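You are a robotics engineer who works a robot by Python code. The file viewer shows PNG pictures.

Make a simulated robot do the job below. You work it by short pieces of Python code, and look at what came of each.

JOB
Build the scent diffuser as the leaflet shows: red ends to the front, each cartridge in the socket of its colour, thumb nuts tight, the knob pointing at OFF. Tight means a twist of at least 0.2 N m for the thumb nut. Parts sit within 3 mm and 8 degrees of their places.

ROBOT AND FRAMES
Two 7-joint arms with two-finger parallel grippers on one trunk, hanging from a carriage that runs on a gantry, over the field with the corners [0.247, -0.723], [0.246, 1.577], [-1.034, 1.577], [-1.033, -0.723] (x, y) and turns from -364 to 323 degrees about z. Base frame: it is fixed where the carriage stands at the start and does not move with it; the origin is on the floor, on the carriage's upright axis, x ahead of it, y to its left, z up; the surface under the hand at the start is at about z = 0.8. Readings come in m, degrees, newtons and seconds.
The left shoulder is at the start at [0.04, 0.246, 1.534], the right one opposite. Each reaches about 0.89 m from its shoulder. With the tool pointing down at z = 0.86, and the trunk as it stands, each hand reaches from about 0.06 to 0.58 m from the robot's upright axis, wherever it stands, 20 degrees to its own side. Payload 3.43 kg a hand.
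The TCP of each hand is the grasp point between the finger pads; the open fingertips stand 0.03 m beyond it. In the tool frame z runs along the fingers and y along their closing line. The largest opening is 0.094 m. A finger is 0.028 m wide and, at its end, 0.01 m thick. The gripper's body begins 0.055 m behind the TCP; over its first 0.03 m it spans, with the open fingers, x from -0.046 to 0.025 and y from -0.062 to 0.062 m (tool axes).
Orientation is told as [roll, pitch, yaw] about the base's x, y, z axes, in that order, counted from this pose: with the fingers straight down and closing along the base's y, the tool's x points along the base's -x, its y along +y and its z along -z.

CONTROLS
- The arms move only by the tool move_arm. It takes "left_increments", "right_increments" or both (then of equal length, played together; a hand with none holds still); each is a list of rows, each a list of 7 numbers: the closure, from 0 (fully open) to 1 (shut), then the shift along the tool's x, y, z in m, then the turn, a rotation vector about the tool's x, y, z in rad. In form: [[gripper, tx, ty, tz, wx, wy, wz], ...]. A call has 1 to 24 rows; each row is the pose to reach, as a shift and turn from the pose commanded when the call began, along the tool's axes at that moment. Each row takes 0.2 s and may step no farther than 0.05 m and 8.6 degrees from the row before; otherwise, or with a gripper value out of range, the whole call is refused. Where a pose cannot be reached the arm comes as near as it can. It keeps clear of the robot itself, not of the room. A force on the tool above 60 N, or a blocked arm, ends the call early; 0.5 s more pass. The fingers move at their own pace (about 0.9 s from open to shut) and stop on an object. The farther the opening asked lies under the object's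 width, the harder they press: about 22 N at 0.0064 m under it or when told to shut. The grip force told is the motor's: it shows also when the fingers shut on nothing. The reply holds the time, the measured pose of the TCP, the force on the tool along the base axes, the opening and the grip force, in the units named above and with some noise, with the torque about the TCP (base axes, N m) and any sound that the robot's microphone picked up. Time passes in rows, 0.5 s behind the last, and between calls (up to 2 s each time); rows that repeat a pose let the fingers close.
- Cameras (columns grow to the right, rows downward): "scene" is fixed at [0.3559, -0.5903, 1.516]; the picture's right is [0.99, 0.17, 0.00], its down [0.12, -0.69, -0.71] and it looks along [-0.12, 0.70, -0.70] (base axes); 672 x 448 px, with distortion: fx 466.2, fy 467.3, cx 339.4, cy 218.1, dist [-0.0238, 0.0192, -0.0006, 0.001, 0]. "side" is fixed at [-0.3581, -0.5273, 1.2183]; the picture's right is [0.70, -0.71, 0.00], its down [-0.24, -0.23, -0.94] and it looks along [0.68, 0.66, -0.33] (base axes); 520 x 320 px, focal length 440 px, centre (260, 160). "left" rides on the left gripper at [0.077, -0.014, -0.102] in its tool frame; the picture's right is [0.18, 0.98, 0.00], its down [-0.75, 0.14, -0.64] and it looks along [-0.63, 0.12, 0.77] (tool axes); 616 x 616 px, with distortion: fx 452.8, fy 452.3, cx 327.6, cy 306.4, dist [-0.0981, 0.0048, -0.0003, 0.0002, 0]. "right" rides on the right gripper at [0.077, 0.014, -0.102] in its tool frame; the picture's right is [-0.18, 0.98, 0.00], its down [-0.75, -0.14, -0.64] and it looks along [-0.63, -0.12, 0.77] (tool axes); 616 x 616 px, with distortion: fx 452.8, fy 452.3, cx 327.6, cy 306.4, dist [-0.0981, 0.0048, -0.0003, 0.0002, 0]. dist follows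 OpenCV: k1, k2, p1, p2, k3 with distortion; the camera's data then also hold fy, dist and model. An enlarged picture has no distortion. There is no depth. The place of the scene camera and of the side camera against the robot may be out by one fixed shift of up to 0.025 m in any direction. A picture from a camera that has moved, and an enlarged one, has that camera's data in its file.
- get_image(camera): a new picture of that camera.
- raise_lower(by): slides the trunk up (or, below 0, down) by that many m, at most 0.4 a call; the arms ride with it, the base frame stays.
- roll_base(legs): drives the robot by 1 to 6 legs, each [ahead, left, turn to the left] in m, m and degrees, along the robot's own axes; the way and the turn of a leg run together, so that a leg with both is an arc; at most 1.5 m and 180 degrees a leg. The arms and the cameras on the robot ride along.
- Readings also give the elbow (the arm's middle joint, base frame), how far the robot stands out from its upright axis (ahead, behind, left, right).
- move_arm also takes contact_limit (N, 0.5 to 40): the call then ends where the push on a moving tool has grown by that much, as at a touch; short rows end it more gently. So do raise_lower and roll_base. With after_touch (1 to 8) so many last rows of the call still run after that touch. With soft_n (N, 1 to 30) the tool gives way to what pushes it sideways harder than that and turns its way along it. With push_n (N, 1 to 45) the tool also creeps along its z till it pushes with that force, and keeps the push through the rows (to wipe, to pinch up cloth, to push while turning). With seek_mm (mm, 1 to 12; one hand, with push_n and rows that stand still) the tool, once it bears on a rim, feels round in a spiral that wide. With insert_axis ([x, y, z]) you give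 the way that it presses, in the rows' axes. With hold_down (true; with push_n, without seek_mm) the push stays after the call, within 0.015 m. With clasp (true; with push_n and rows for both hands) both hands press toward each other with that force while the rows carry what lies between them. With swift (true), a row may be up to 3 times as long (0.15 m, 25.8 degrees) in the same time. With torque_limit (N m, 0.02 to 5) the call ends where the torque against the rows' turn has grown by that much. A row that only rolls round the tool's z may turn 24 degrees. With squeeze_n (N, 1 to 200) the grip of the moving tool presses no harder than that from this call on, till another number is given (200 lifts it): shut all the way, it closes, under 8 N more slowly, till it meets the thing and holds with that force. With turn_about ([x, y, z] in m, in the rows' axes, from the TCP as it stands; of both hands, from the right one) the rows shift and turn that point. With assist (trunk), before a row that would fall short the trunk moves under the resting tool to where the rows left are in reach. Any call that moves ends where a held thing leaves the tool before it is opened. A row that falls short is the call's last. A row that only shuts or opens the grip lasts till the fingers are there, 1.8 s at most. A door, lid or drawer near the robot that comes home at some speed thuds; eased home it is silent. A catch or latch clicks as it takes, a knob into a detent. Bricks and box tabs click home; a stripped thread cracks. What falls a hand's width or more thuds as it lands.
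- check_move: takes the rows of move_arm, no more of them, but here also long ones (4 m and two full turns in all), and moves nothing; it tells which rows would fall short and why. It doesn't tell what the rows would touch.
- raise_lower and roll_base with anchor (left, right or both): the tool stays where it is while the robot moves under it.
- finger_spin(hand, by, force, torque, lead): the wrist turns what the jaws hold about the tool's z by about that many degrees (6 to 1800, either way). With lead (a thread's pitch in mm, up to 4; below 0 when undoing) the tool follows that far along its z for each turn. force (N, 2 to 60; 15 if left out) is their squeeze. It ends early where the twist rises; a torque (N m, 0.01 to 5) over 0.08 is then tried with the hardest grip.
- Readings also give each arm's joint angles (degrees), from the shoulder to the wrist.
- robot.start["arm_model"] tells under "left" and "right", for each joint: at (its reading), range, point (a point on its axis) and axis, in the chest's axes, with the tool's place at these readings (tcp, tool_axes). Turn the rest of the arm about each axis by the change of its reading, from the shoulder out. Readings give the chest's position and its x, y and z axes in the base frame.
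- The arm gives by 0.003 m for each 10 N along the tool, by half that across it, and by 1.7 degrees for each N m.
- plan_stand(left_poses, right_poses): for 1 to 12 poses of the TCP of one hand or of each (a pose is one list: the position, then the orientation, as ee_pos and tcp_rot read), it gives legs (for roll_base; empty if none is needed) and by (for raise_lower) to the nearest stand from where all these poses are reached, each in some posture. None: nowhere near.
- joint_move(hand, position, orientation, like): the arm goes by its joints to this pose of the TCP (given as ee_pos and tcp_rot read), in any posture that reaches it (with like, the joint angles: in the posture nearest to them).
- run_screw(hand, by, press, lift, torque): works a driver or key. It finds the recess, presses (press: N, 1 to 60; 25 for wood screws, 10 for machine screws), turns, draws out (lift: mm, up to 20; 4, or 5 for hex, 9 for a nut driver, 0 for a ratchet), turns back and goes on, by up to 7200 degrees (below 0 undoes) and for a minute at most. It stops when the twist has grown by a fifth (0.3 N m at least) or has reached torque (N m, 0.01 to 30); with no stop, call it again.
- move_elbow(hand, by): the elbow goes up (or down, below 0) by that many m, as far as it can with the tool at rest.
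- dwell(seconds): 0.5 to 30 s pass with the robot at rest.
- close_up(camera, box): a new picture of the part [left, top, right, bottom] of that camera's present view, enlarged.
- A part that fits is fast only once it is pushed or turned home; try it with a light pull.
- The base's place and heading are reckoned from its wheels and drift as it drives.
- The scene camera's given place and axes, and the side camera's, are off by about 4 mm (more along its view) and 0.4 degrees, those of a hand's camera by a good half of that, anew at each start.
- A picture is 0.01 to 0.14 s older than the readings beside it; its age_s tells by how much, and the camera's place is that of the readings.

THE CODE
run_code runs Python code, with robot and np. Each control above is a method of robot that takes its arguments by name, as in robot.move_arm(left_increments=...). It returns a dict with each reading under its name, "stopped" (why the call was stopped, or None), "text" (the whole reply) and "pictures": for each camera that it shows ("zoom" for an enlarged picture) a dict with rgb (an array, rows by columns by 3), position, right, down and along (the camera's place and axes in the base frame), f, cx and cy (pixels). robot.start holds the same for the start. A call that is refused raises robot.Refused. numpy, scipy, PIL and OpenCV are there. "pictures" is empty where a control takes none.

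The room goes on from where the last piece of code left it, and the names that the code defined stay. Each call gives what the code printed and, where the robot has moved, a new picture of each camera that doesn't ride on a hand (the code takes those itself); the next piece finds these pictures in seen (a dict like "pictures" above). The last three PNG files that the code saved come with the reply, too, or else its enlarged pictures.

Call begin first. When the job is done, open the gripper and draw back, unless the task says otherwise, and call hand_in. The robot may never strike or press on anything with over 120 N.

Request:
begin()

```text
The code runs in /workdir/runs/start0.
time_s: 0.0
left_ee_pos: [0.2358, 0.3141, 1.0672]
left_tcp_rot: [0.0, 0.0, 0.0]
left_force: [-0.3, -0.5, 0.3]
left_wrist_torque: [0.01, -0.03, -0.01]
left_gripper_width: 0.0939
left_gripper_force: 0.2
left_joint angles: [-32.4, -2.2, 8.8, 131.3, 17.6, -99.4, -26.0]
left_elbow: [-0.1164, 0.2384, 1.2304]
right_ee_pos: [0.388, 0.056, 1.0655]
right_tcp_rot: [0.0, -0.1, 0.0]
right_force: [0.6, -0.3, 0.7]
right_wrist_torque: [0.02, 0.01, 0.0]
right_gripper_width: 0.094
right_gripper_force: 0.0
right_joint angles: [9.6, -7.6, -41.6, 90.2, 3.6, -102.3, 38.7]
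right_elbow: [0.1171, -0.1816, 1.2081]
trunk travel left (down, up): [-0.767, 0.014]
robot x, y, heading: [0.0002, -0.001, 0.2]
stands out: [0.442, 0.184, 0.375, 0.311]
chest position: [0.0008, 0.0008, 1.5336]
chest axes: [[1.0, 0.0, 0.0], [0.0, 1.0, 0.0], [0.0, 0.0, 1.0]]
at 0 s; pictures: scene, side
```

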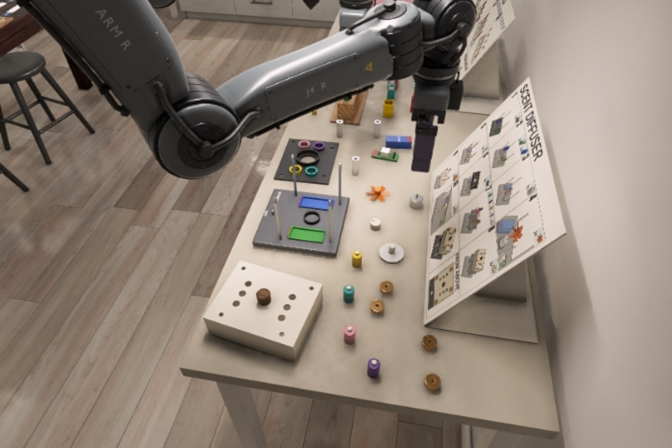

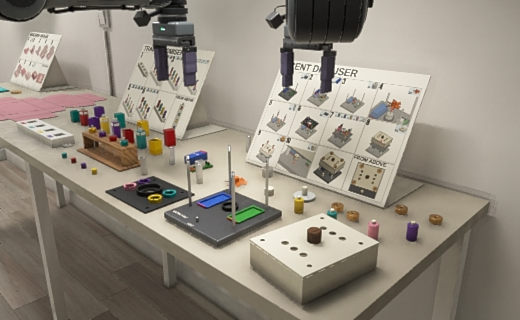

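```python
import json
from PIL import Image
print({k:v for k,v in robot.start.items() if k not in('pictures','text')})
def save(p,name):
    Image.fromarray(np.asarray(p['rgb']).astype('uint8')).save(name)
r=robot.close_up(camera='side',box=[240,45,440,215]); save(r['pictures']['zoom'],'a.png')
r=robot.get_image(camera='right'); save(r['pictures']['right'],'b.png')
print({k:v for k,v in r['pictures']['right'].items() if k!='rgb'})
r=robot.get_image(camera='left'); save(r['pictures']['left'],'c.png')
```

```text
{'stopped': None, 'time_s': 0.0, 'left_ee_pos': [0.2358, 0.3141, 1.0672], 'left_tcp_rot': [0.0, 0.0, 0.0], 'left_force': [-0.3, -0.5, 0.3], 'left_wrist_torque': [0.01, -0.03, -0.01], 'left_gripper_width': 0.0939, 'left_gripper_force': 0.2, 'left_joint angles': [-32.4, -2.2, 8.8, 131.3, 17.6, -99.4, -26.0], 'left_elbow': [-0.1164, 0.2384, 1.2304], 'right_ee_pos': [0.388, 0.056, 1.0655], 'right_tcp_rot': [0.0, -0.1, 0.0], 'right_force': [0.6, -0.3, 0.7], 'right_wrist_torque': [0.02, 0.01, 0.0], 'right_gripper_width': 0.094, 'right_gripper_force': 0.0, 'right_joint angles': [9.6, -7.6, -41.6, 90.2, 3.6, -102.3, 38.7], 'right_elbow': [0.1171, -0.1816, 1.2081], 'trunk travel left (down, up)': [-0.767, 0.014], 'robot x, y, heading': [0.0002, -0.001, 0.2], 'stands out': [0.442, 0.184, 0.375, 0.311], 'chest position': [0.0008, 0.0008, 1.5336], 'chest axes': [[1.0, 0.0, 0.0], [0.0, 1.0, 0.0], [0.0, 0.0, 1.0]], 'arm_model': {'left': {'at': [-32.36, -2.2, 8.75, 131.28, 17.6, -99.39, -25.95], 'range': [[-66.0, 170.0], [-23.0, 147.0], [-147.0, 147.0], [2.0, 144.0], [-84.0, 84.0], [-115.0, 115.0], [-172.0, 172.0]], 'point': [[0.04, 0.1732, 0.0], [0.04, 0.2462, 0.0], [-0.0144, 0.2423, -0.0858], [-0.1152, 0.2379, -0.3026], [0.1662, 0.2797, -0.2895], [0.2355, 0.3134, -0.2767], [0.2355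, 0.3134, -0.3317]], 'axis': [[0.0, -1.0, 0.0], [0.8447, 0.0, -0.5352], [0.5349, 0.0385, 0.8441], [0.1489, -0.9876, -0.0494], [-0.1468, -0.0714, 0.9866], [0.4376, -0.8992, 0.0], [0.0, 0.0, 1.0]], 'slides': [False, False, False, False, False, False, False], 'tcp': [0.2355, 0.3134, -0.4667], 'tool_axes': [[-1.0, 0.0, 0.0], [0.0, 1.0, 0.0], [0.0, 0.0, -1.0]]}, 'right': {'at': [9.58, -7.58, -41.58, 90.16, 3.55, -102.35, 38.66], 'range': [[-66.0, 170.0], [-23.0, 147.0], [-147.0, 147.0], [2.0, 144.0], [-84.0, 84.0], [-115.0, 115.0], [-172.0, 172.0]], 'point': [[0.04, -0.1732, 0.0], [0.04, -0.2462, 0.0], [0.0568, -0.2328, -0.0993], [0.1185, -0.1809, -0.3245], [0.3282, 0.0094, -0.2947], [0.3878, 0.0571, -0.278], [0.3878, 0.0571, -0.333]], 'axis': [[0.0, -1.0, 0.0], [-0.9861, 0.0, -0.1664], [0.165, 0.1318, -0.9774], [0.6709, -0.7415, 0.0132], [0.167, 0.1337, -0.9769], [0.6248, -0.7808, 0.0], [0.0, 0.0001, -1.0]], 'slides': [False, False, False, False, False, False, False], 'tcp': [0.3878, 0.0571, -0.468], 'tool_axes': [[-1.0, 0.0, 0.0], [0.0, 1.0, 0.0001], [0.0, 0.0001, -1.0]]}}}
{'position': array([0.3121, 0.0723, 1.1667]), 'right': array([0.1846, 0.9828, 0.0021]), 'down': array([ 0.7537, -0.1429,  0.6415]), 'along': array([ 0.6308, -0.1168, -0.7671]), 'f': 452.8, 'cx': 327.6, 'cy': 306.4, 'fy': 452.3, 'dist': array([-0.0981,  0.0048, -0.0003,  0.0002,  0.    ]), 'model': 'radial', 'age_s': 0.031}
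at 0 s; pictures: a.png, b.png, c.png
```

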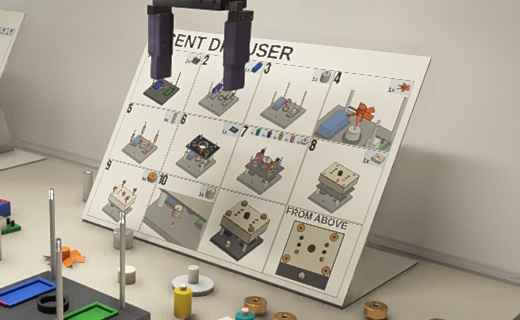

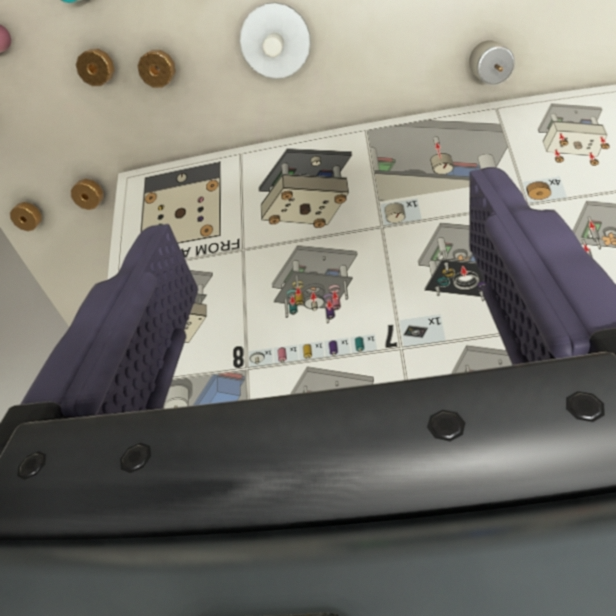

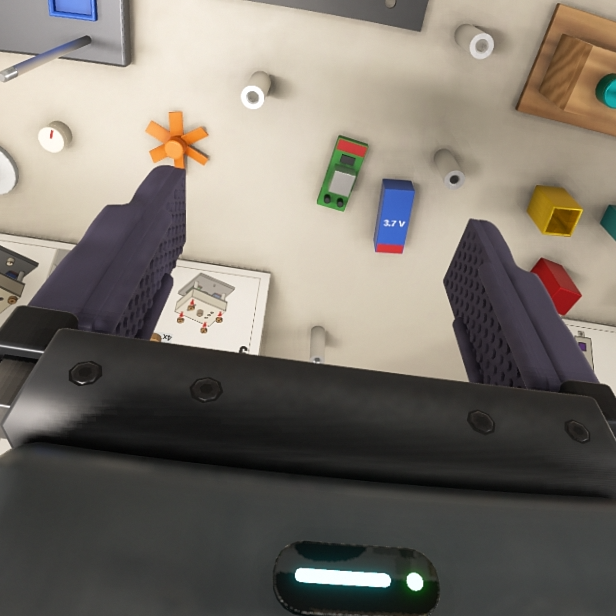

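```python
import cv2, time
from scipy.spatial.transform import Rotation as Rot
R0=np.diag([-1.,1,-1])
S=dict(robot.start)
def upd(r):
    for k,v in r.items():
        if k not in ('pictures','text'): S[k]=v
    return r
def Rm(rpy): return Rot.from_euler('xyz',rpy,degrees=True).as_matrix()@R0
def rpy_of(R): return Rot.from_matrix(R@R0.T).as_euler('xyz',degrees=True)
def pose(h): return np.array(S[h+'_ee_pos'],float), Rm(S[h+'_tcp_rot'])
def zoom(cam,box,name,scale=1):
    r=robot.close_up(camera=cam,box=[int(b) for b in box]); p=r['pictures']['zoom']
    im=Image.fromarray(np.asarray(p['rgb']).astype('uint8'))
    if scale!=1: im=im.resize((int(im.width*scale),int(im.height*scale)),Image.LANCZOS)
    im.save(name); return p
def img(cam,name=None):
    r=robot.get_image(camera=cam); p=r['pictures'][cam]
    if name: save(p,name)
    return p
def ray(p,u,v):
    fx=p['f']; fy=p.get('fy',fx)
    if 'dist' in p and p['dist'] is not None:
        K=np.array([[fx,0,p['cx']],[0,fy,p['cy']],[0,0,1.]])
        x,y=cv2.undistortPoints(np.array([[[u,v]]],float),K,np.array(p['dist'],float))[0,0]
    else: x,y=(u-p['cx'])/fx,(v-p['cy'])/fy
    d=x*np.array(p['right'])+y*np.array(p['down'])+np.array(p['along'])
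    return np.array(p['position'],float), d/np.linalg.norm(d)
def hit(p,u,v,z):
    o,d=ray(p,u,v); return o+d*(z-o[2])/d[2]
def proj(p,X):
    X=np.atleast_2d(np.array(X,float))-np.array(p['position'])
    M=np.array([p['right'],p['down'],p['along']]); c=X@np.linalg.inv(M)
    x=c[:,0]/c[:,2]; y=c[:,1]/c[:,2]
    if 'dist' in p and p['dist'] is not None:
        k1,k2,p1,p2,k3=p['dist']; r2=x*x+y*y; s=1+k1*r2+k2*r2*r2+k3*r2**3
        x,y=x*s+2*p1*x*y+p2*(r2+2*x*x), y*s+p1*(r2+2*y*y)+2*p2*x*y
    return np.c_[p['f']*x+p['cx'], p.get('fy',p['f'])*y+p['cy']]
def tri(obs):
    A=np.zeros((3,3)); b=np.zeros(3); rs=[ray(*o) for o in obs]
    for o,d in rs:
        M=np.eye(3)-np.outer(d,d); A+=M; b+=M@o
    X=np.linalg.solve(A,b)
    return X,[round(float(np.linalg.norm(np.cross(X-o,d))),4) for o,d in rs]
z1=zoom('scene',[240,110,450,290],'a.png',1.5)
print({k:(v if k!='rgb' else v.shape) for k,v in z1.items()})
z2=zoom('scene',[195,230,455,400],'b.png',1.5)
z3=zoom('side',[100,135,300,260],'c.png',2)
```

```text
{'position': array([ 0.3559, -0.5903,  1.516 ]), 'right': array([0.9855, 0.1694, 0.    ]), 'down': array([ 0.1187, -0.6906, -0.7134]), 'along': array([-0.1209,  0.7031, -0.7007]), 'f': 1160.5, 'cx': 322.2, 'cy': 268.9, 'age_s': 0.023, 'rgb': (448, 672, 3)}
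at 0 s; pictures: a.png, b.png, c.png
```

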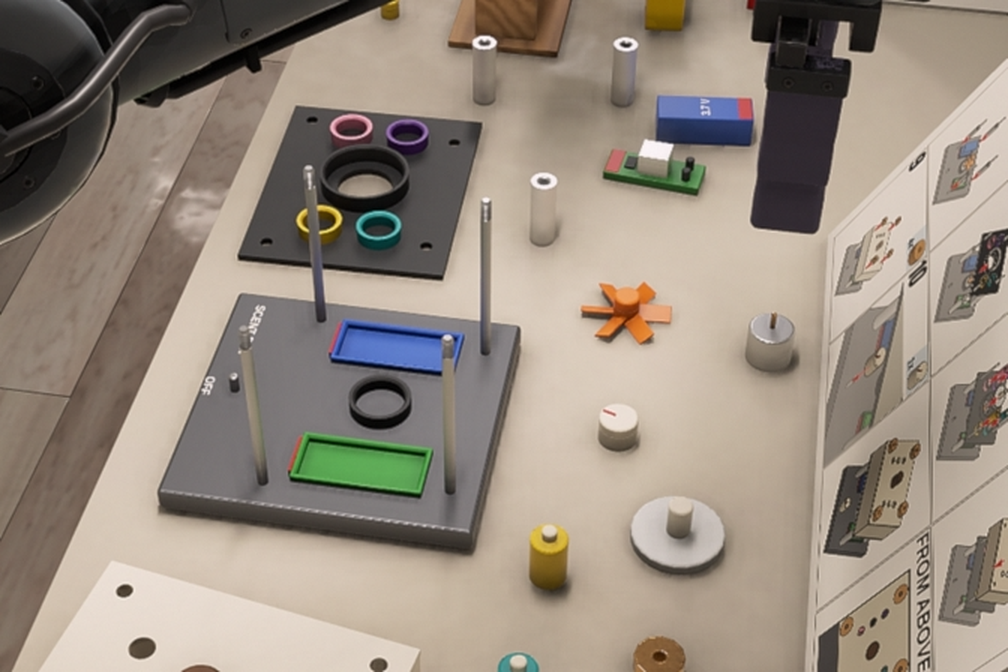

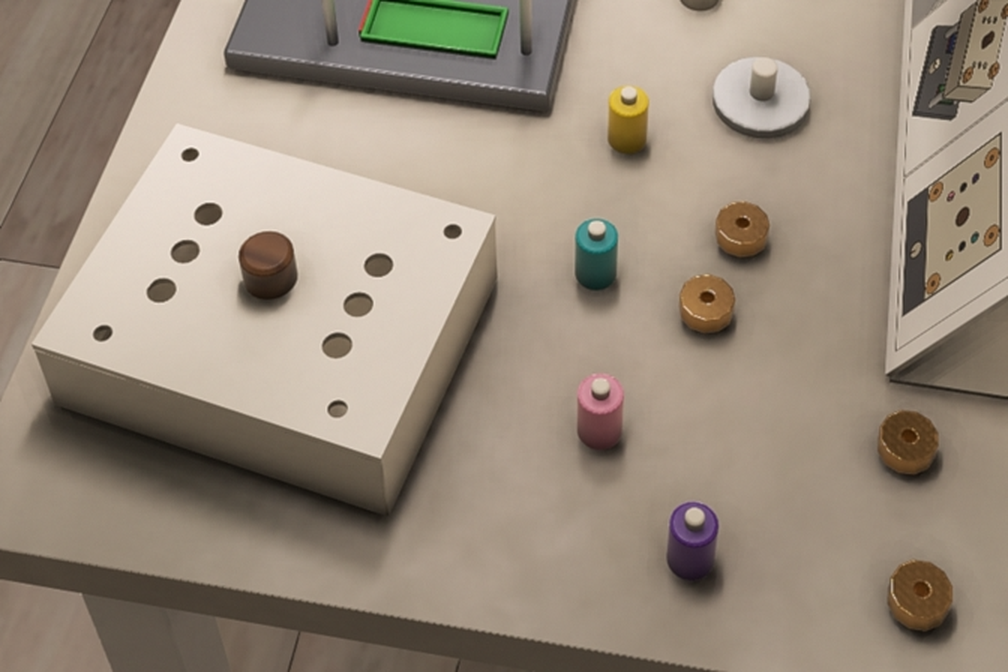

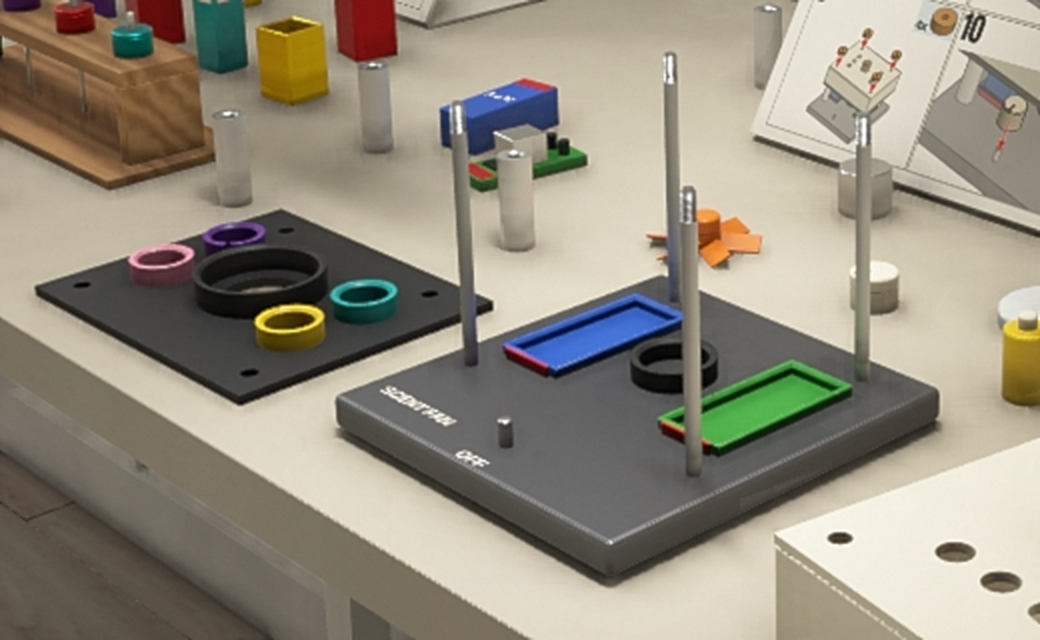

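```python
sc=img('scene'); sd=img('side')
def s1(u,v): return (u/1.5,v/1.5)
for n,(u,v) in dict(leafA=(424,323),leafB=(430,172),tabcorner=(181,367),tabc2=(558,432)).items(): print(n,hit(sc,u,v,0.8).round(3))
print('leaf top R',tri([(sc,566,233),(sd,433,75)]))
print('leaf bot R',tri([(sc,424,323),(sd,389,207)]))
print('leaf bot L',tri([(sc,430,172),(sd,246,162)]))
print('postFL',tri([(z1,*s1(309,170)),(z3,459/2,103/2)]),'postBL',tri([(z1,*s1(486,201)),(z3,670/2,55/2)]))
print('postFR',tri([(z1,*s1(244,328)),(z3,688/2,189/2)]),'postBR',tri([(z1,*s1(448,338)),(z3,863/2,117/2)]))
print('postFLb',tri([(z1,*s1(320,319)),(z3,471/2,364/2)]),'postBRb',tri([(z1,*s1(450,491)),(z3,862/2,378/2)]))
for n,(u,v) in dict(sp1=(484,98),sp2=(623,100),sp3=(543,238),bat=(705,135),pcb=(654,180),fan=(626,315),motor=(769,355),knob=(618,435),disc=(677,540),yel=(548,575),deck=(365,190),baseC=(380,420)).items(): print(n,hit(z1,*s1(u,v),0.8).round(3))
for n,(u,v) in dict(teal=(596,275),pink=(600,435),purple=(691,562),n1=(742,238),n2=(707,312),n3=(908,450),n4=(920,603),cover=(268,345)).items(): print(n,hit(z2,*s1(u,v),0.8).round(3))
```

```text
leafA [ 0.426 -0.109  0.8  ]
leafB [0.423 0.323 0.8  ]
tabcorner [ 0.033 -0.264  0.8  ]
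tabc2 [ 0.633 -0.267  0.8  ]
leaf top R (array([ 0.57447042, -0.13079259,  1.08088882]), [0.0003, 0.0003])
leaf bot R (array([ 0.42420578, -0.13320554,  0.8270953 ]), [0.0048, 0.0048])
leaf bot L (array([0.42143391, 0.29128102, 0.82135042]), [0.003, 0.003])
postFL (array([0.13178461, 0.15060827, 0.94087529]), [0.0005, 0.0005]) postBL (array([0.23167691, 0.14037376, 0.94035648]), [0.0003, 0.0003])
postFR (array([0.13130093, 0.01922454, 0.94072908]), [0.0, 0.0]) postBR (array([0.23155641, 0.03035199, 0.93978994]), [0.0002, 0.0002])
postFLb (array([0.13048353, 0.15113886, 0.83069803]), [0.0, 0.0]) postBRb (array([0.23120042, 0.0294585 , 0.83033844]), [0.0005, 0.0005])
sp1 [0.18  0.435 0.8  ]
sp2 [0.278 0.45  0.8  ]
sp3 [0.245 0.286 0.8  ]
bat [0.339 0.417 0.8  ]
pcb [0.309 0.36  0.8  ]
fan [0.306 0.22  0.8  ]
motor [0.395 0.198 0.8  ]
knob [0.313 0.116 0.8  ]
disc [0.354 0.042 0.8  ]
yel [0.289 0.005 0.8  ]
deck [0.12  0.316 0.8  ]
baseC [0.176 0.104 0.8  ]
teal [ 0.286 -0.082  0.8  ]
pink [ 0.301 -0.168  0.8  ]
purple [ 0.348 -0.221  0.8  ]
n1 [ 0.353 -0.048  0.8  ]
n2 [ 0.341 -0.094  0.8  ]
n3 [ 0.437 -0.152  0.8  ]
n4 [ 0.445 -0.223  0.8  ]
cover [ 0.141 -0.147  0.8  ]
at 0 s; pictures: none, as the robot has not moved
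```

```python
G={'left':0.0,'right':0.0}
def brief(r,h):
    print(h,'pos',r[h+'_ee_pos'],'rot',r[h+'_tcp_rot'],'F',r[h+'_force'],'T',r[h+'_wrist_torque'],'w',r[h+'_gripper_width'],'gf',r[h+'_gripper_force'],'stop',r['stopped'], 't',r['time_s'])
    ex=[k for k in r if k not in S0keys]
    for k in ex: print('   ',k,r[k])
S0keys=set(robot.start.keys())|{'pictures','text'}
def rows_to(h,p,R,g=None,step=0.035,astep=7,hold=0,smooth=True):
    p0,Ra=pose(h); g=G[h] if g is None else g
    d=Ra.T@(np.array(p,float)-p0); w=Rot.from_matrix(Ra.T@R).as_rotvec()
    n=max(1,int(np.ceil(max(np.linalg.norm(d)/step,np.degrees(np.linalg.norm(w))/astep))))
    return [[g,*(d*k/n),*(w*k/n)] for k in range(1,n+1)]+[[g,*d,*w]]*hold
def arm(h,rows,**kw):
    rows=[[float(x) for x in r] for r in rows]
    r=upd(robot.move_arm(**{h+'_increments':rows},**kw)); G[h]=rows[-1][0]; return r
def go(h,p=None,rpy=None,g=None,step=0.035,astep=7,hold=0,q=False,**kw):
    p0,Ra=pose(h)
    p=p0 if p is None else np.array(p,float)
    R=Ra if rpy is None else (Rm(rpy) if np.ndim(rpy)==1 else rpy)
    for it in range(6):
        rows=rows_to(h,p,R,g,step,astep,hold)
        r=arm(h,rows[:24],**kw)
        if len(rows)<=24 or r['stopped']: break
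    if not q or r['stopped']: brief(r,h)
    return r
def chk(h,p,rpy):
    p0,Ra=pose(h); R=Rm(rpy) if np.ndim(rpy)==1 else rpy
    d=Ra.T@(np.array(p,float)-p0); w=Rot.from_matrix(Ra.T@R).as_rotvec()
    r=robot.check_move(**{h+'_increments':[[G[h],*map(float,d),*map(float,w)]]}); return r
r=chk('right',[0.30,0.04,1.12],[0,-35,0]); print(r['text'])
```

```text
every row is in reach
at 0 s; pictures: scene, side
```

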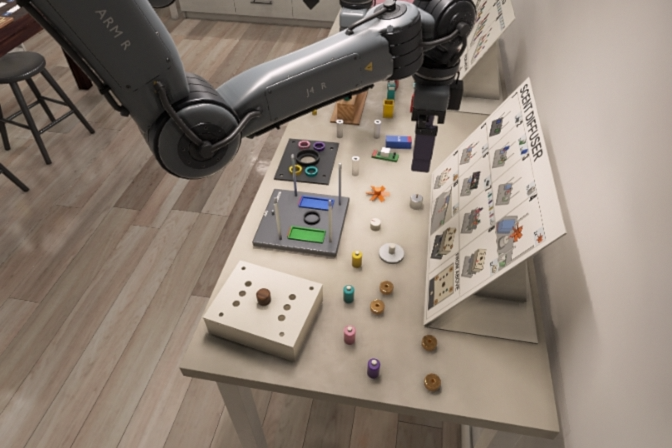

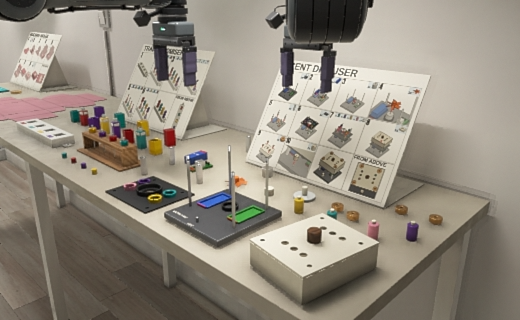

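```python
go('right',[0.28,0.07,1.13],[0,-32,0])
p=img('right'); Image.fromarray(p['rgb'][::-1,::-1].copy()).resize((1000,1000),Image.LANCZOS).save('a.png')
```

```text
right pos [0.2776, 0.0723, 1.1319] rot [-0.1, -31.9, -0.1] F [0.4, -0.7, -0.6] T [-0.04, 0.0, 0.0] w 0.094 gf 0.1 stop None t 1.5
    right joints allow a turn about the tool's z of [110.0, -80.0]
at 2 s; pictures: scene, side, a.png
```

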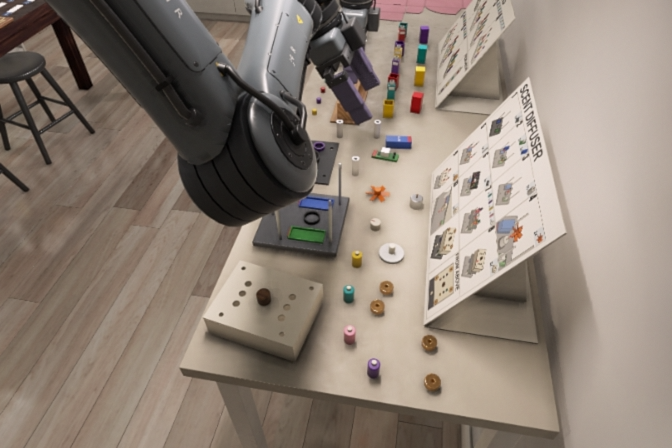

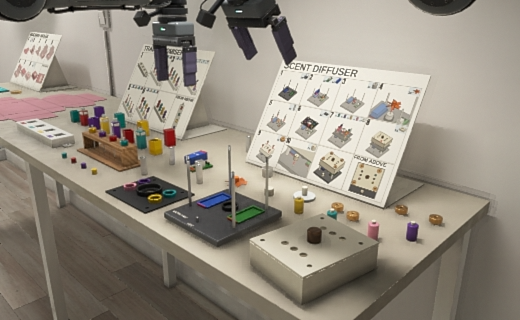

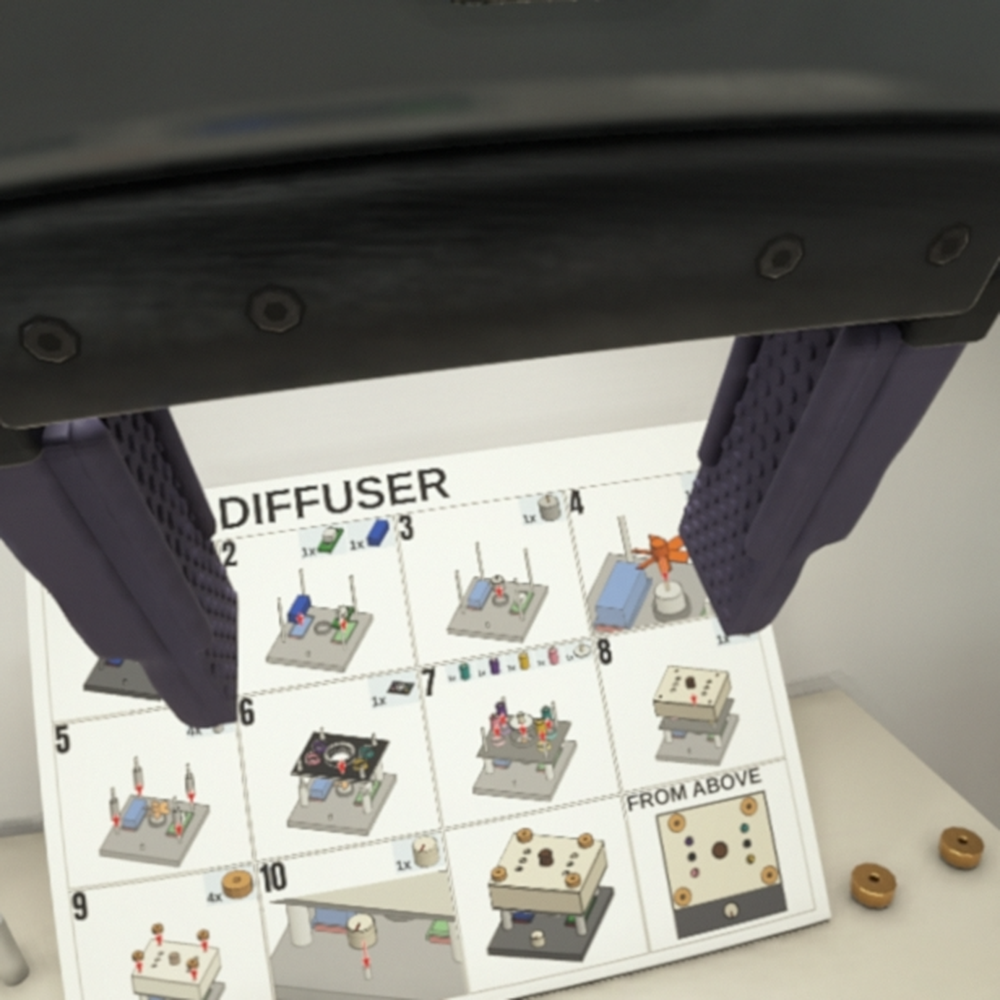

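```python
def zr(cam,box):
    r=robot.close_up(camera=cam,box=[int(b) for b in box]); return r['pictures']['zoom']
def flipbox(b): # box in the 1000px flipped picture -> raw
    l,t,r_,bo=b; k=0.616
    return [616-r_*k,616-bo*k,616-l*k,616-t*k]
def panel(b): return zr('right',flipbox(b))['rgb'][::-1,::-1]
A=np.hstack([panel([220,505,420,705]),panel([395,480,595,680])]); B=np.hstack([panel([555,460,755,660]),panel([50,700,250,900])])
Image.fromarray(np.vstack([A,B])).save('a.png')
A=np.hstack([panel([235,665,435,865]),panel([415,630,615,830])]); B=np.hstack([panel([595,605,795,805]),panel([65,800,265,1000])])
Image.fromarray(np.vstack([A,B])).save('b.png')
A=np.hstack([panel([255,800,465,1000]),panel([445,790,645,990])]); B=np.hstack([panel([620,755,820,955]),np.array(Image.fromarray(zr('side',[270,66,320,112])['rgb']).resize((616,616)))])
Image.fromarray(np.vstack([A,B])).save('c.png')
```

```text
at 2 s; pictures: a.png, b.png, c.png
```

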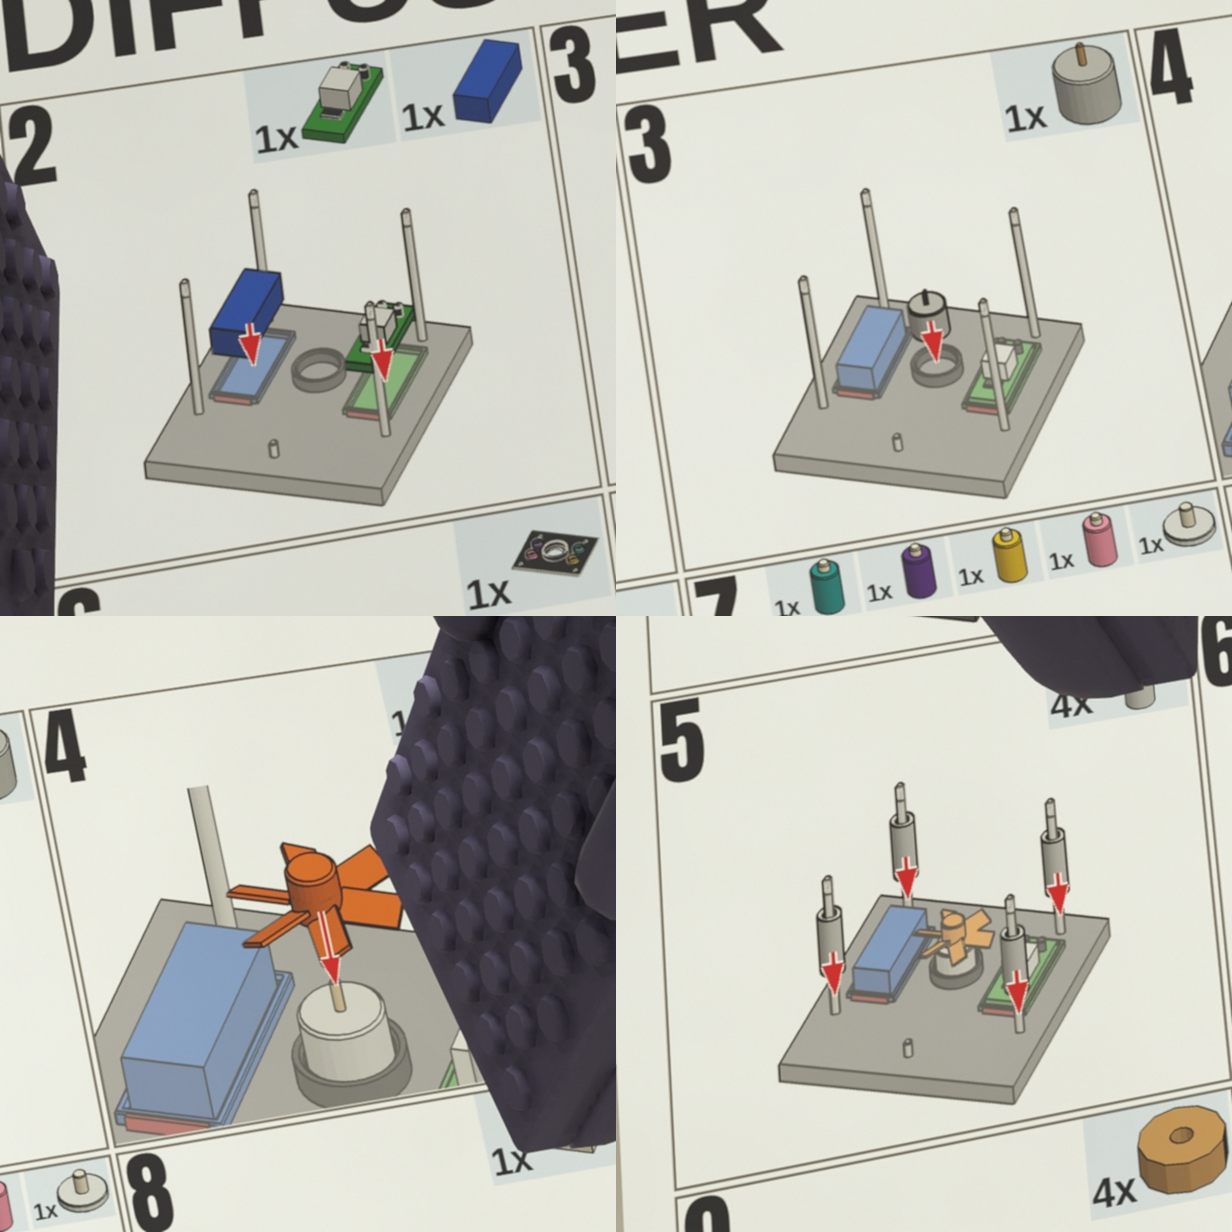

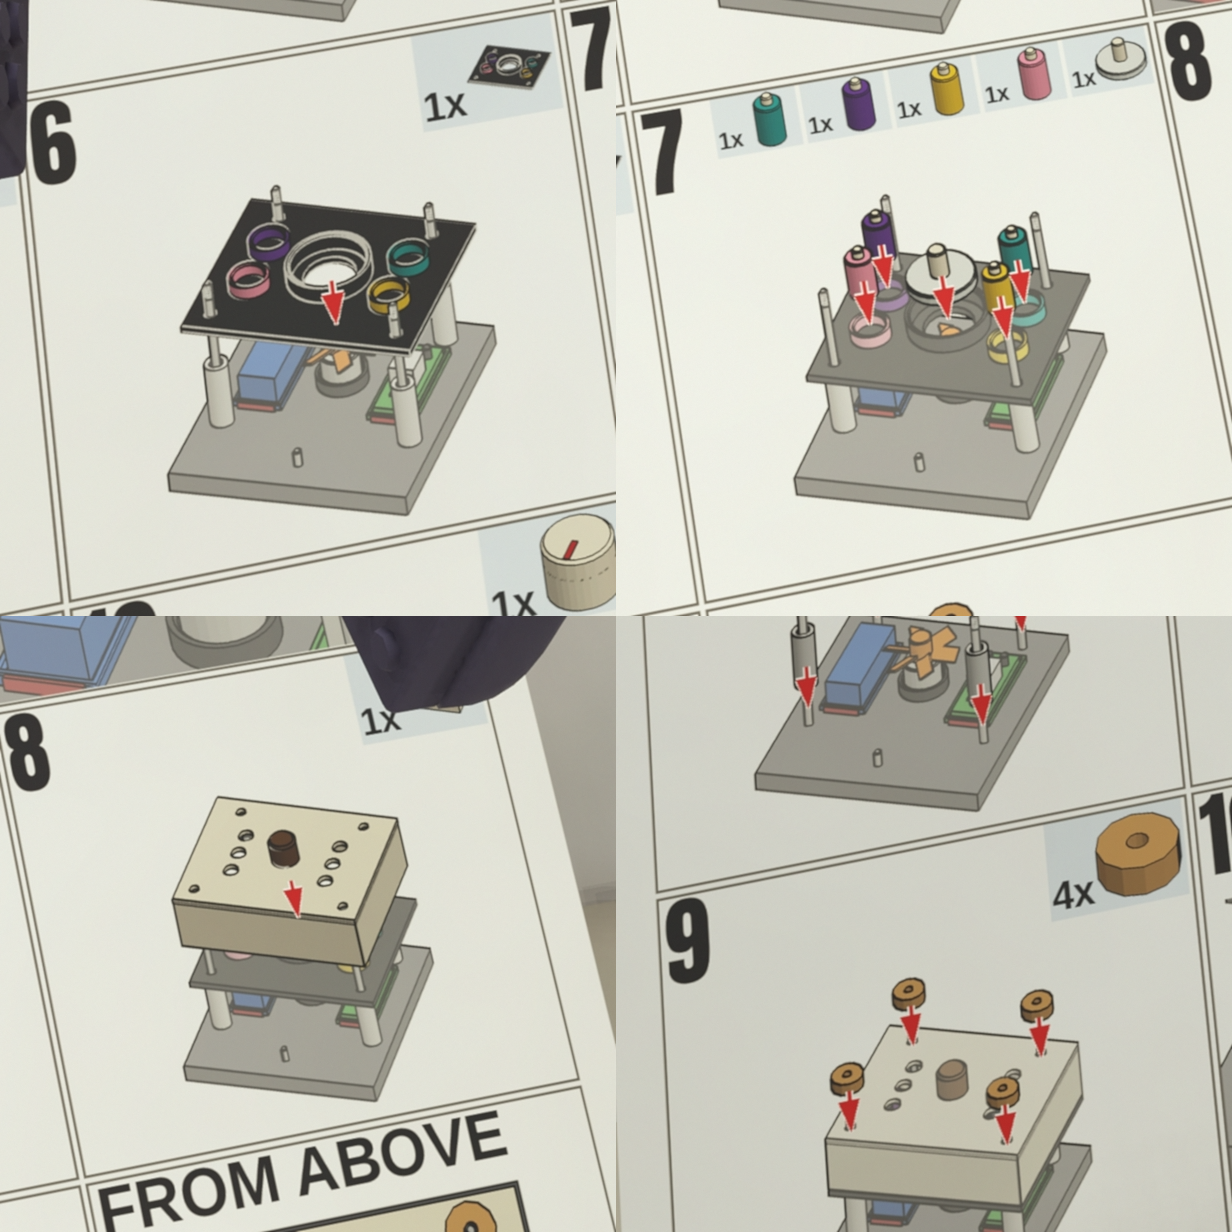

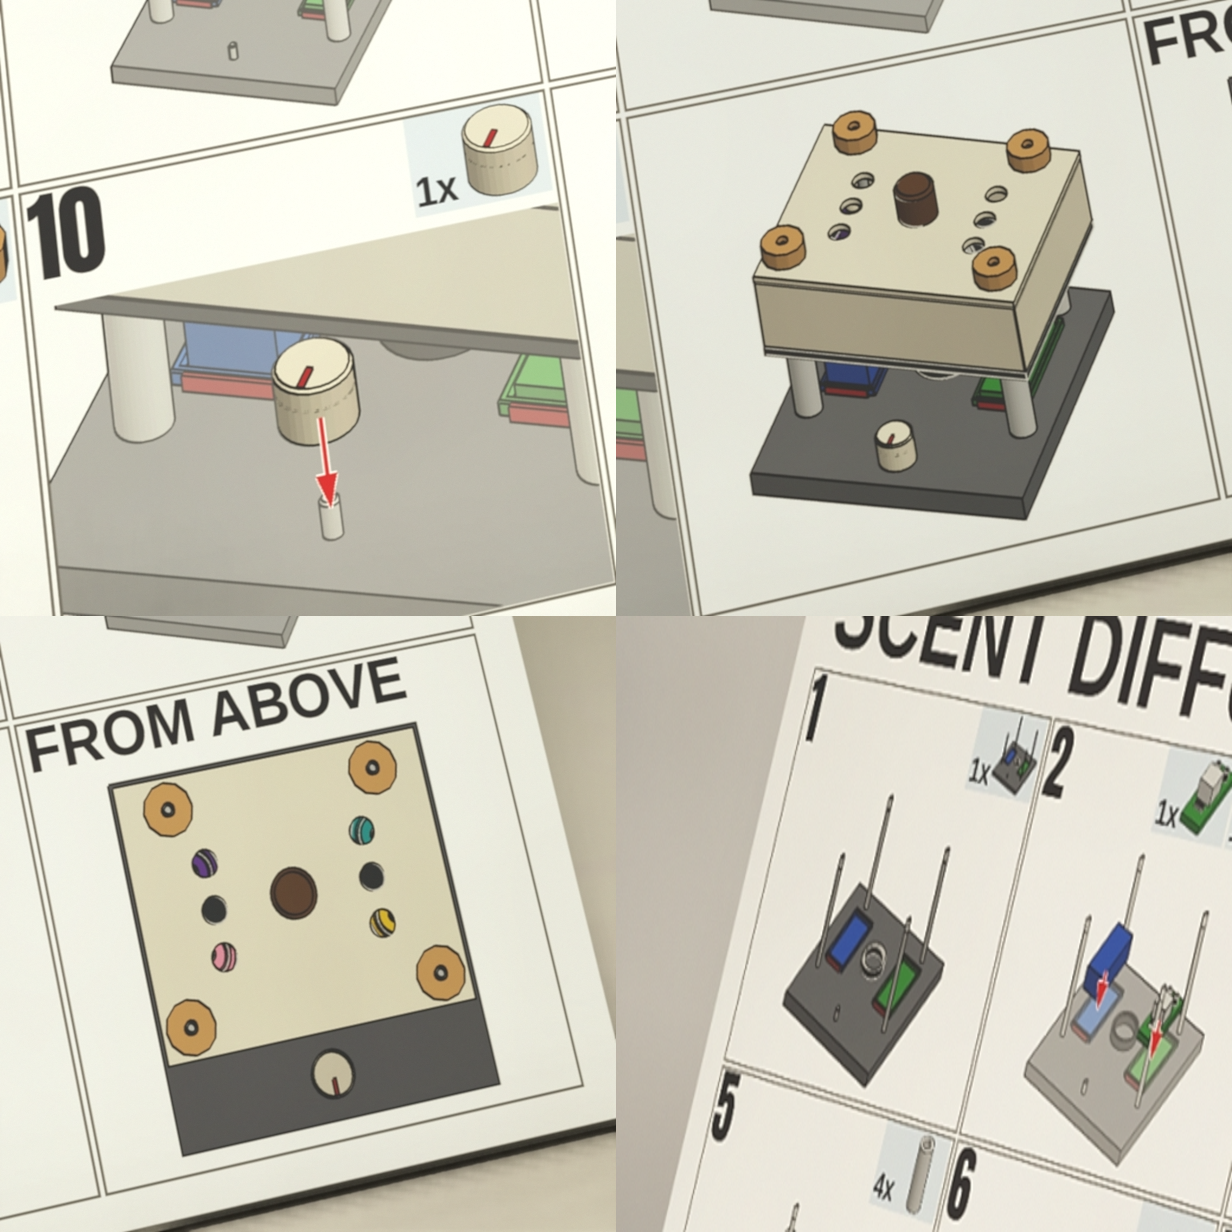

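```python
go('right',[0.28,0.0,1.12],[0,0,0],q=True)
go('right',[0.14,-0.17,1.05],[0,15,0])
P={}
def shot(cam,key,name=None,scale=1.6):
    p=img(cam); p=dict(p); p['tcp']=pose(cam) if cam in('left','right') else None; P[key]=p
    if name: Image.fromarray(p['rgb']).resize((int(p['rgb'].shape[1]*scale),int(p['rgb'].shape[0]*scale)),Image.LANCZOS).save(name)
    return p
shot('right','r1','a.png')
go('left',[0.17,0.11,1.07],[0,15,0])
shot('left','l1','b.png')
for i in range(4):
    r=upd(robot.dwell(seconds=0.5)); print(r['left_ee_pos'],r['left_tcp_rot'],r['right_ee_pos'],r['right_tcp_rot'],r['robot x, y, heading'],r['chest position'])
```

```text
right pos [0.1438, -0.1712, 1.0495] rot [0.0, 14.9, 0.2] F [0.6, 0.2, 0.2] T [-0.01, -0.01, -0.01] w 0.094 gf 0.1 stop None t 5.0
    right joints allow a turn about the tool's z of [170.0, 0.0]
left pos [0.2245, 0.2807, 1.0667] rot [0.1, 2.2, 0.0] F [0.5, 0.1, -0.3] T [-0.03, -0.03, 0.02] w 0.0939 gf 0.0 stop None t 5.8
    left hand out of reach, approached as far as the arm can row 2 (row 2: the arm would meet the robot's body; short by 0.028 m and 2.0 degrees)
    left joints allow a turn about the tool's z of [110.0, -200.0]
[0.2245, 0.281, 1.0667] [0.1, 2.2, 0.0] [0.1439, -0.1711, 1.0495] [-0.1, 14.9, 0.2] [0.0002, -0.001, 0.2] [0.0008, 0.0008, 1.5336]
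[0.2246, 0.281, 1.0667] [0.1, 2.2, 0.0] [0.1439, -0.1711, 1.0495] [-0.1, 14.9, 0.1] [0.0002, -0.001, 0.2] [0.0008, 0.0008, 1.5336]
[0.2246, 0.281, 1.0667] [0.1, 2.2, 0.0] [0.1439, -0.171, 1.0495] [-0.1, 14.9, 0.1] [0.0002, -0.001, 0.2] [0.0008, 0.0008, 1.5336]
[0.2246, 0.281, 1.0667] [0.1, 2.2, 0.0] [0.1439, -0.171, 1.0495] [-0.1, 14.9, 0.1] [0.0002, -0.001, 0.2] [0.0008, 0.0008, 1.5336]
at 8 s; pictures: scene, side, a.png, b.png
```

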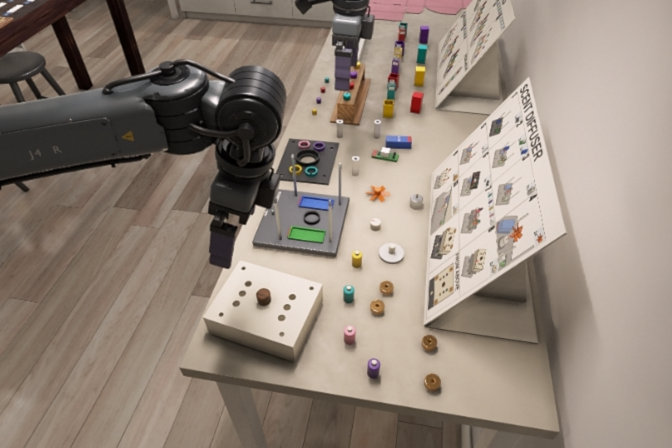

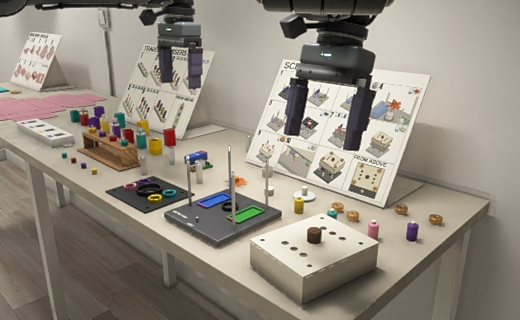

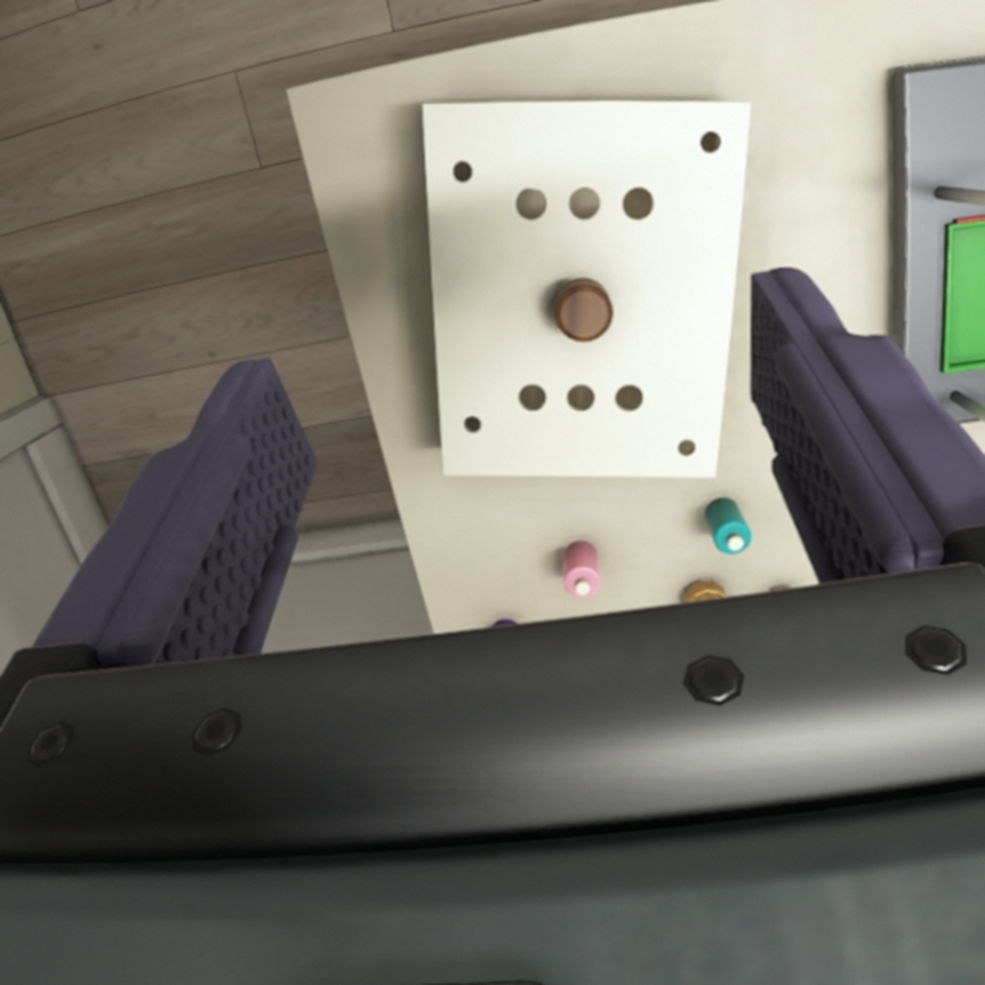

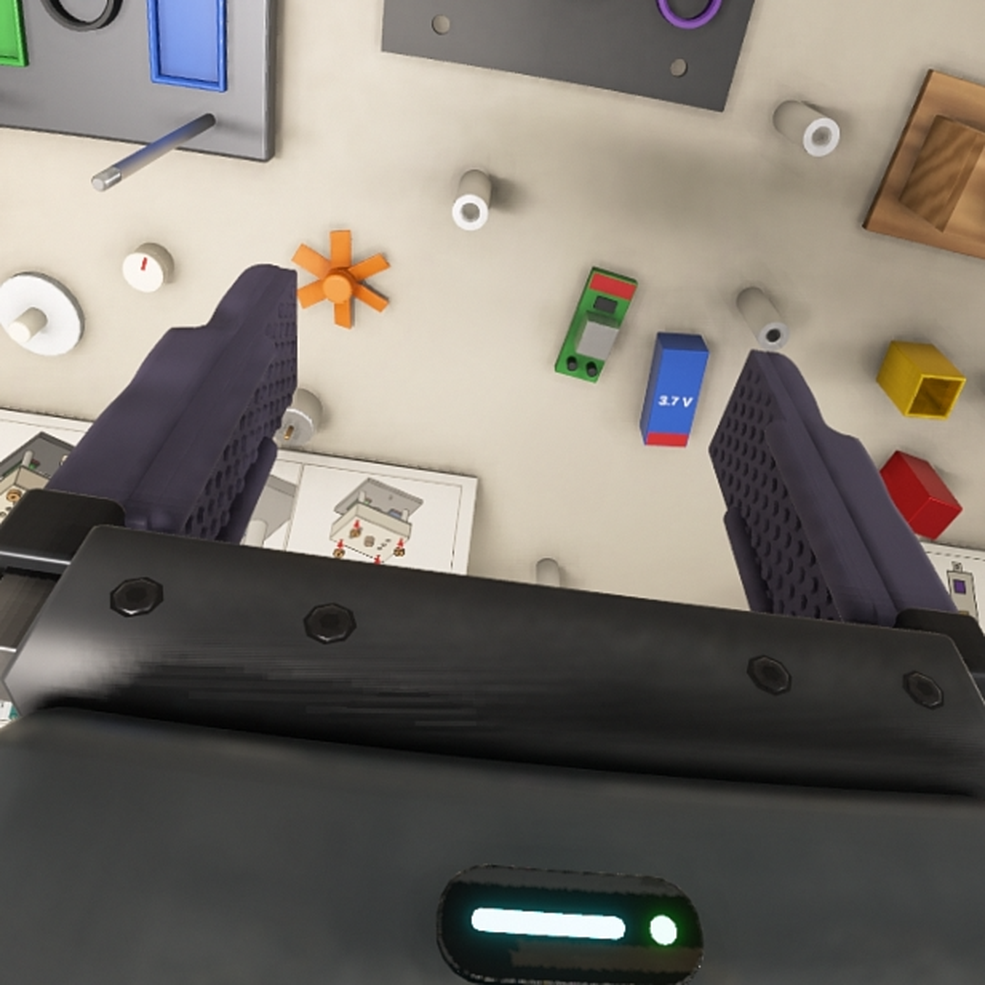

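```python
go('right',[0.2,-0.17,1.07],[0,0,0],q=True)
r=upd(robot.roll_base(legs=[[-0.15,0.085,0]])); print(r['text'])
```

```text
time_s: 10.5
left_ee_pos: [0.0794, 0.3647, 1.0669]
left_tcp_rot: [0.1, 2.2, -0.1]
left_force: [-0.4, 0.1, 0.7]
left_wrist_torque: [0.02, 0.02, -0.01]
left_gripper_width: 0.0939
left_gripper_force: 0.1
left_joint angles: [-34.7, 2.6, 1.4, 132.5, 16.0, -100.5, -15.6]
left_elbow: [-0.2737, 0.3466, 1.2374]
right_ee_pos: [0.0509, -0.0844, 1.0718]
right_tcp_rot: [0.2, 0.1, -0.3]
right_force: [0.8, 0.4, -0.4]
right_wrist_torque: [0.04, -0.01, 0.0]
right_gripper_width: 0.094
right_gripper_force: 0.0
right_joint angles: [-29.4, 25.9, -33.0, 135.1, 25.0, -97.5, 16.3]
right_elbow: [-0.2383, -0.2926, 1.2504]
trunk travel left (down, up): [-0.767, 0.014]
robot x, y, heading: [-0.1453, 0.0858, -0.0]
stands out: [0.281, 0.191, 0.343, 0.457]
chest position: [-0.1468, 0.0853, 1.5339]
chest axes: [[1.0, -0.0019, -0.0001], [0.0019, 1.0, 0.0001], [0.0001, -0.0001, 1.0]]
at 11 s; pictures: scene, side
```

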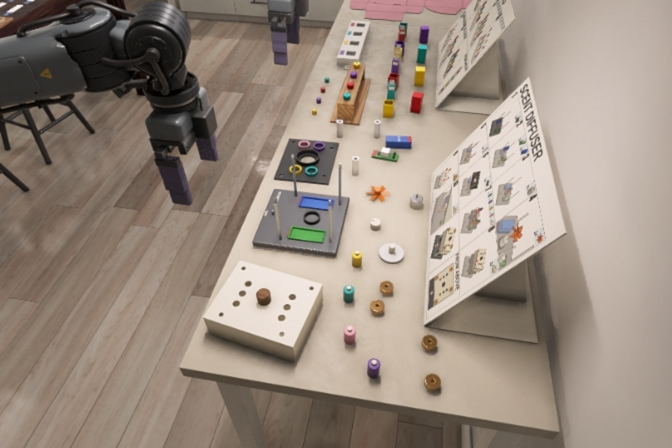

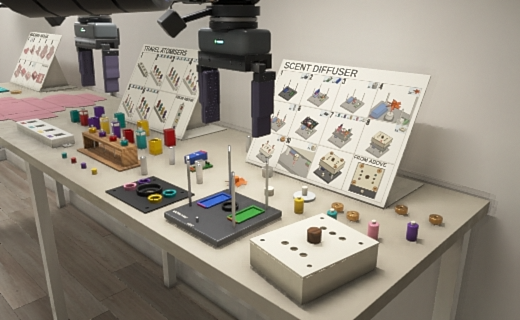

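```python
zs=zoom('side',[140,0,310,145],'a.png',2.2)
zs2=zoom('scene',[110,60,260,215],'b.png',1.8)
for h,p,y in [('left',[0.335,0.40,0.85],0),('left',[0.335,0.40,0.85],180),('left',[0.18,0.12,0.87],0),('left',[0.18,0.12,0.87],-179),('left',[0.18,0.12,0.87],179),('left',[0.46,0.36,0.86],0),('left',[0.39,0.185,0.85],0),('left',[0.13,0.02,0.98],0),('right',[0.445,-0.22,0.845],0),('right',[0.13,0.15,0.96],0),('right',[0.14,-0.15,0.9],0)]:
    print(h,p,y,chk(h,p,[0,0,y])['text'])
```

```text
left [0.335, 0.4, 0.85] 0 every row is in reach
left [0.335, 0.4, 0.85] 180 every row is in reach
left [0.18, 0.12, 0.87] 0 every row is in reach
left [0.18, 0.12, 0.87] -179 every row is in reach
left [0.18, 0.12, 0.87] 179 left hand would fall short: row 1 (row 1: the arm would meet the robot's body; short by 0.048 m and 26.0 degrees; another posture of the arm reaches the last pose; with assist the robot looks for a place from which the rows are in reach)
left [0.46, 0.36, 0.86] 0 left hand would fall short: row 1 (row 1: the arm is stretched; short by 0.045 m and 0.0 degrees; the last pose is in reach with the trunk moved by -0.2 m; with assist the robot looks for a place from which the rows are in reach)
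left [0.39, 0.185, 0.85] 0 left hand would fall short: row 1 (row 1: the arm is stretched; short by 0.013 m and 0.0 degrees; the last pose is in reach with the trunk moved by -0.1 m; with assist the robot looks for a place from which the rows are in reach)
left [0.13, 0.02, 0.98] 0 every row is in reach
right [0.445, -0.22, 0.845] 0 right hand would fall short: row 1 (row 1: the arm is stretched; short by 0.048 m and 0.0 degrees; the last pose is in reach with the trunk moved by -0.2 m; with assist the robot looks for a place from which the rows are in reach)
right [0.13, 0.15, 0.96] 0 every row is in reach
right [0.14, -0.15, 0.9] 0 every row is in reach
at 11 s; pictures: scene, side, a.png, b.png
```

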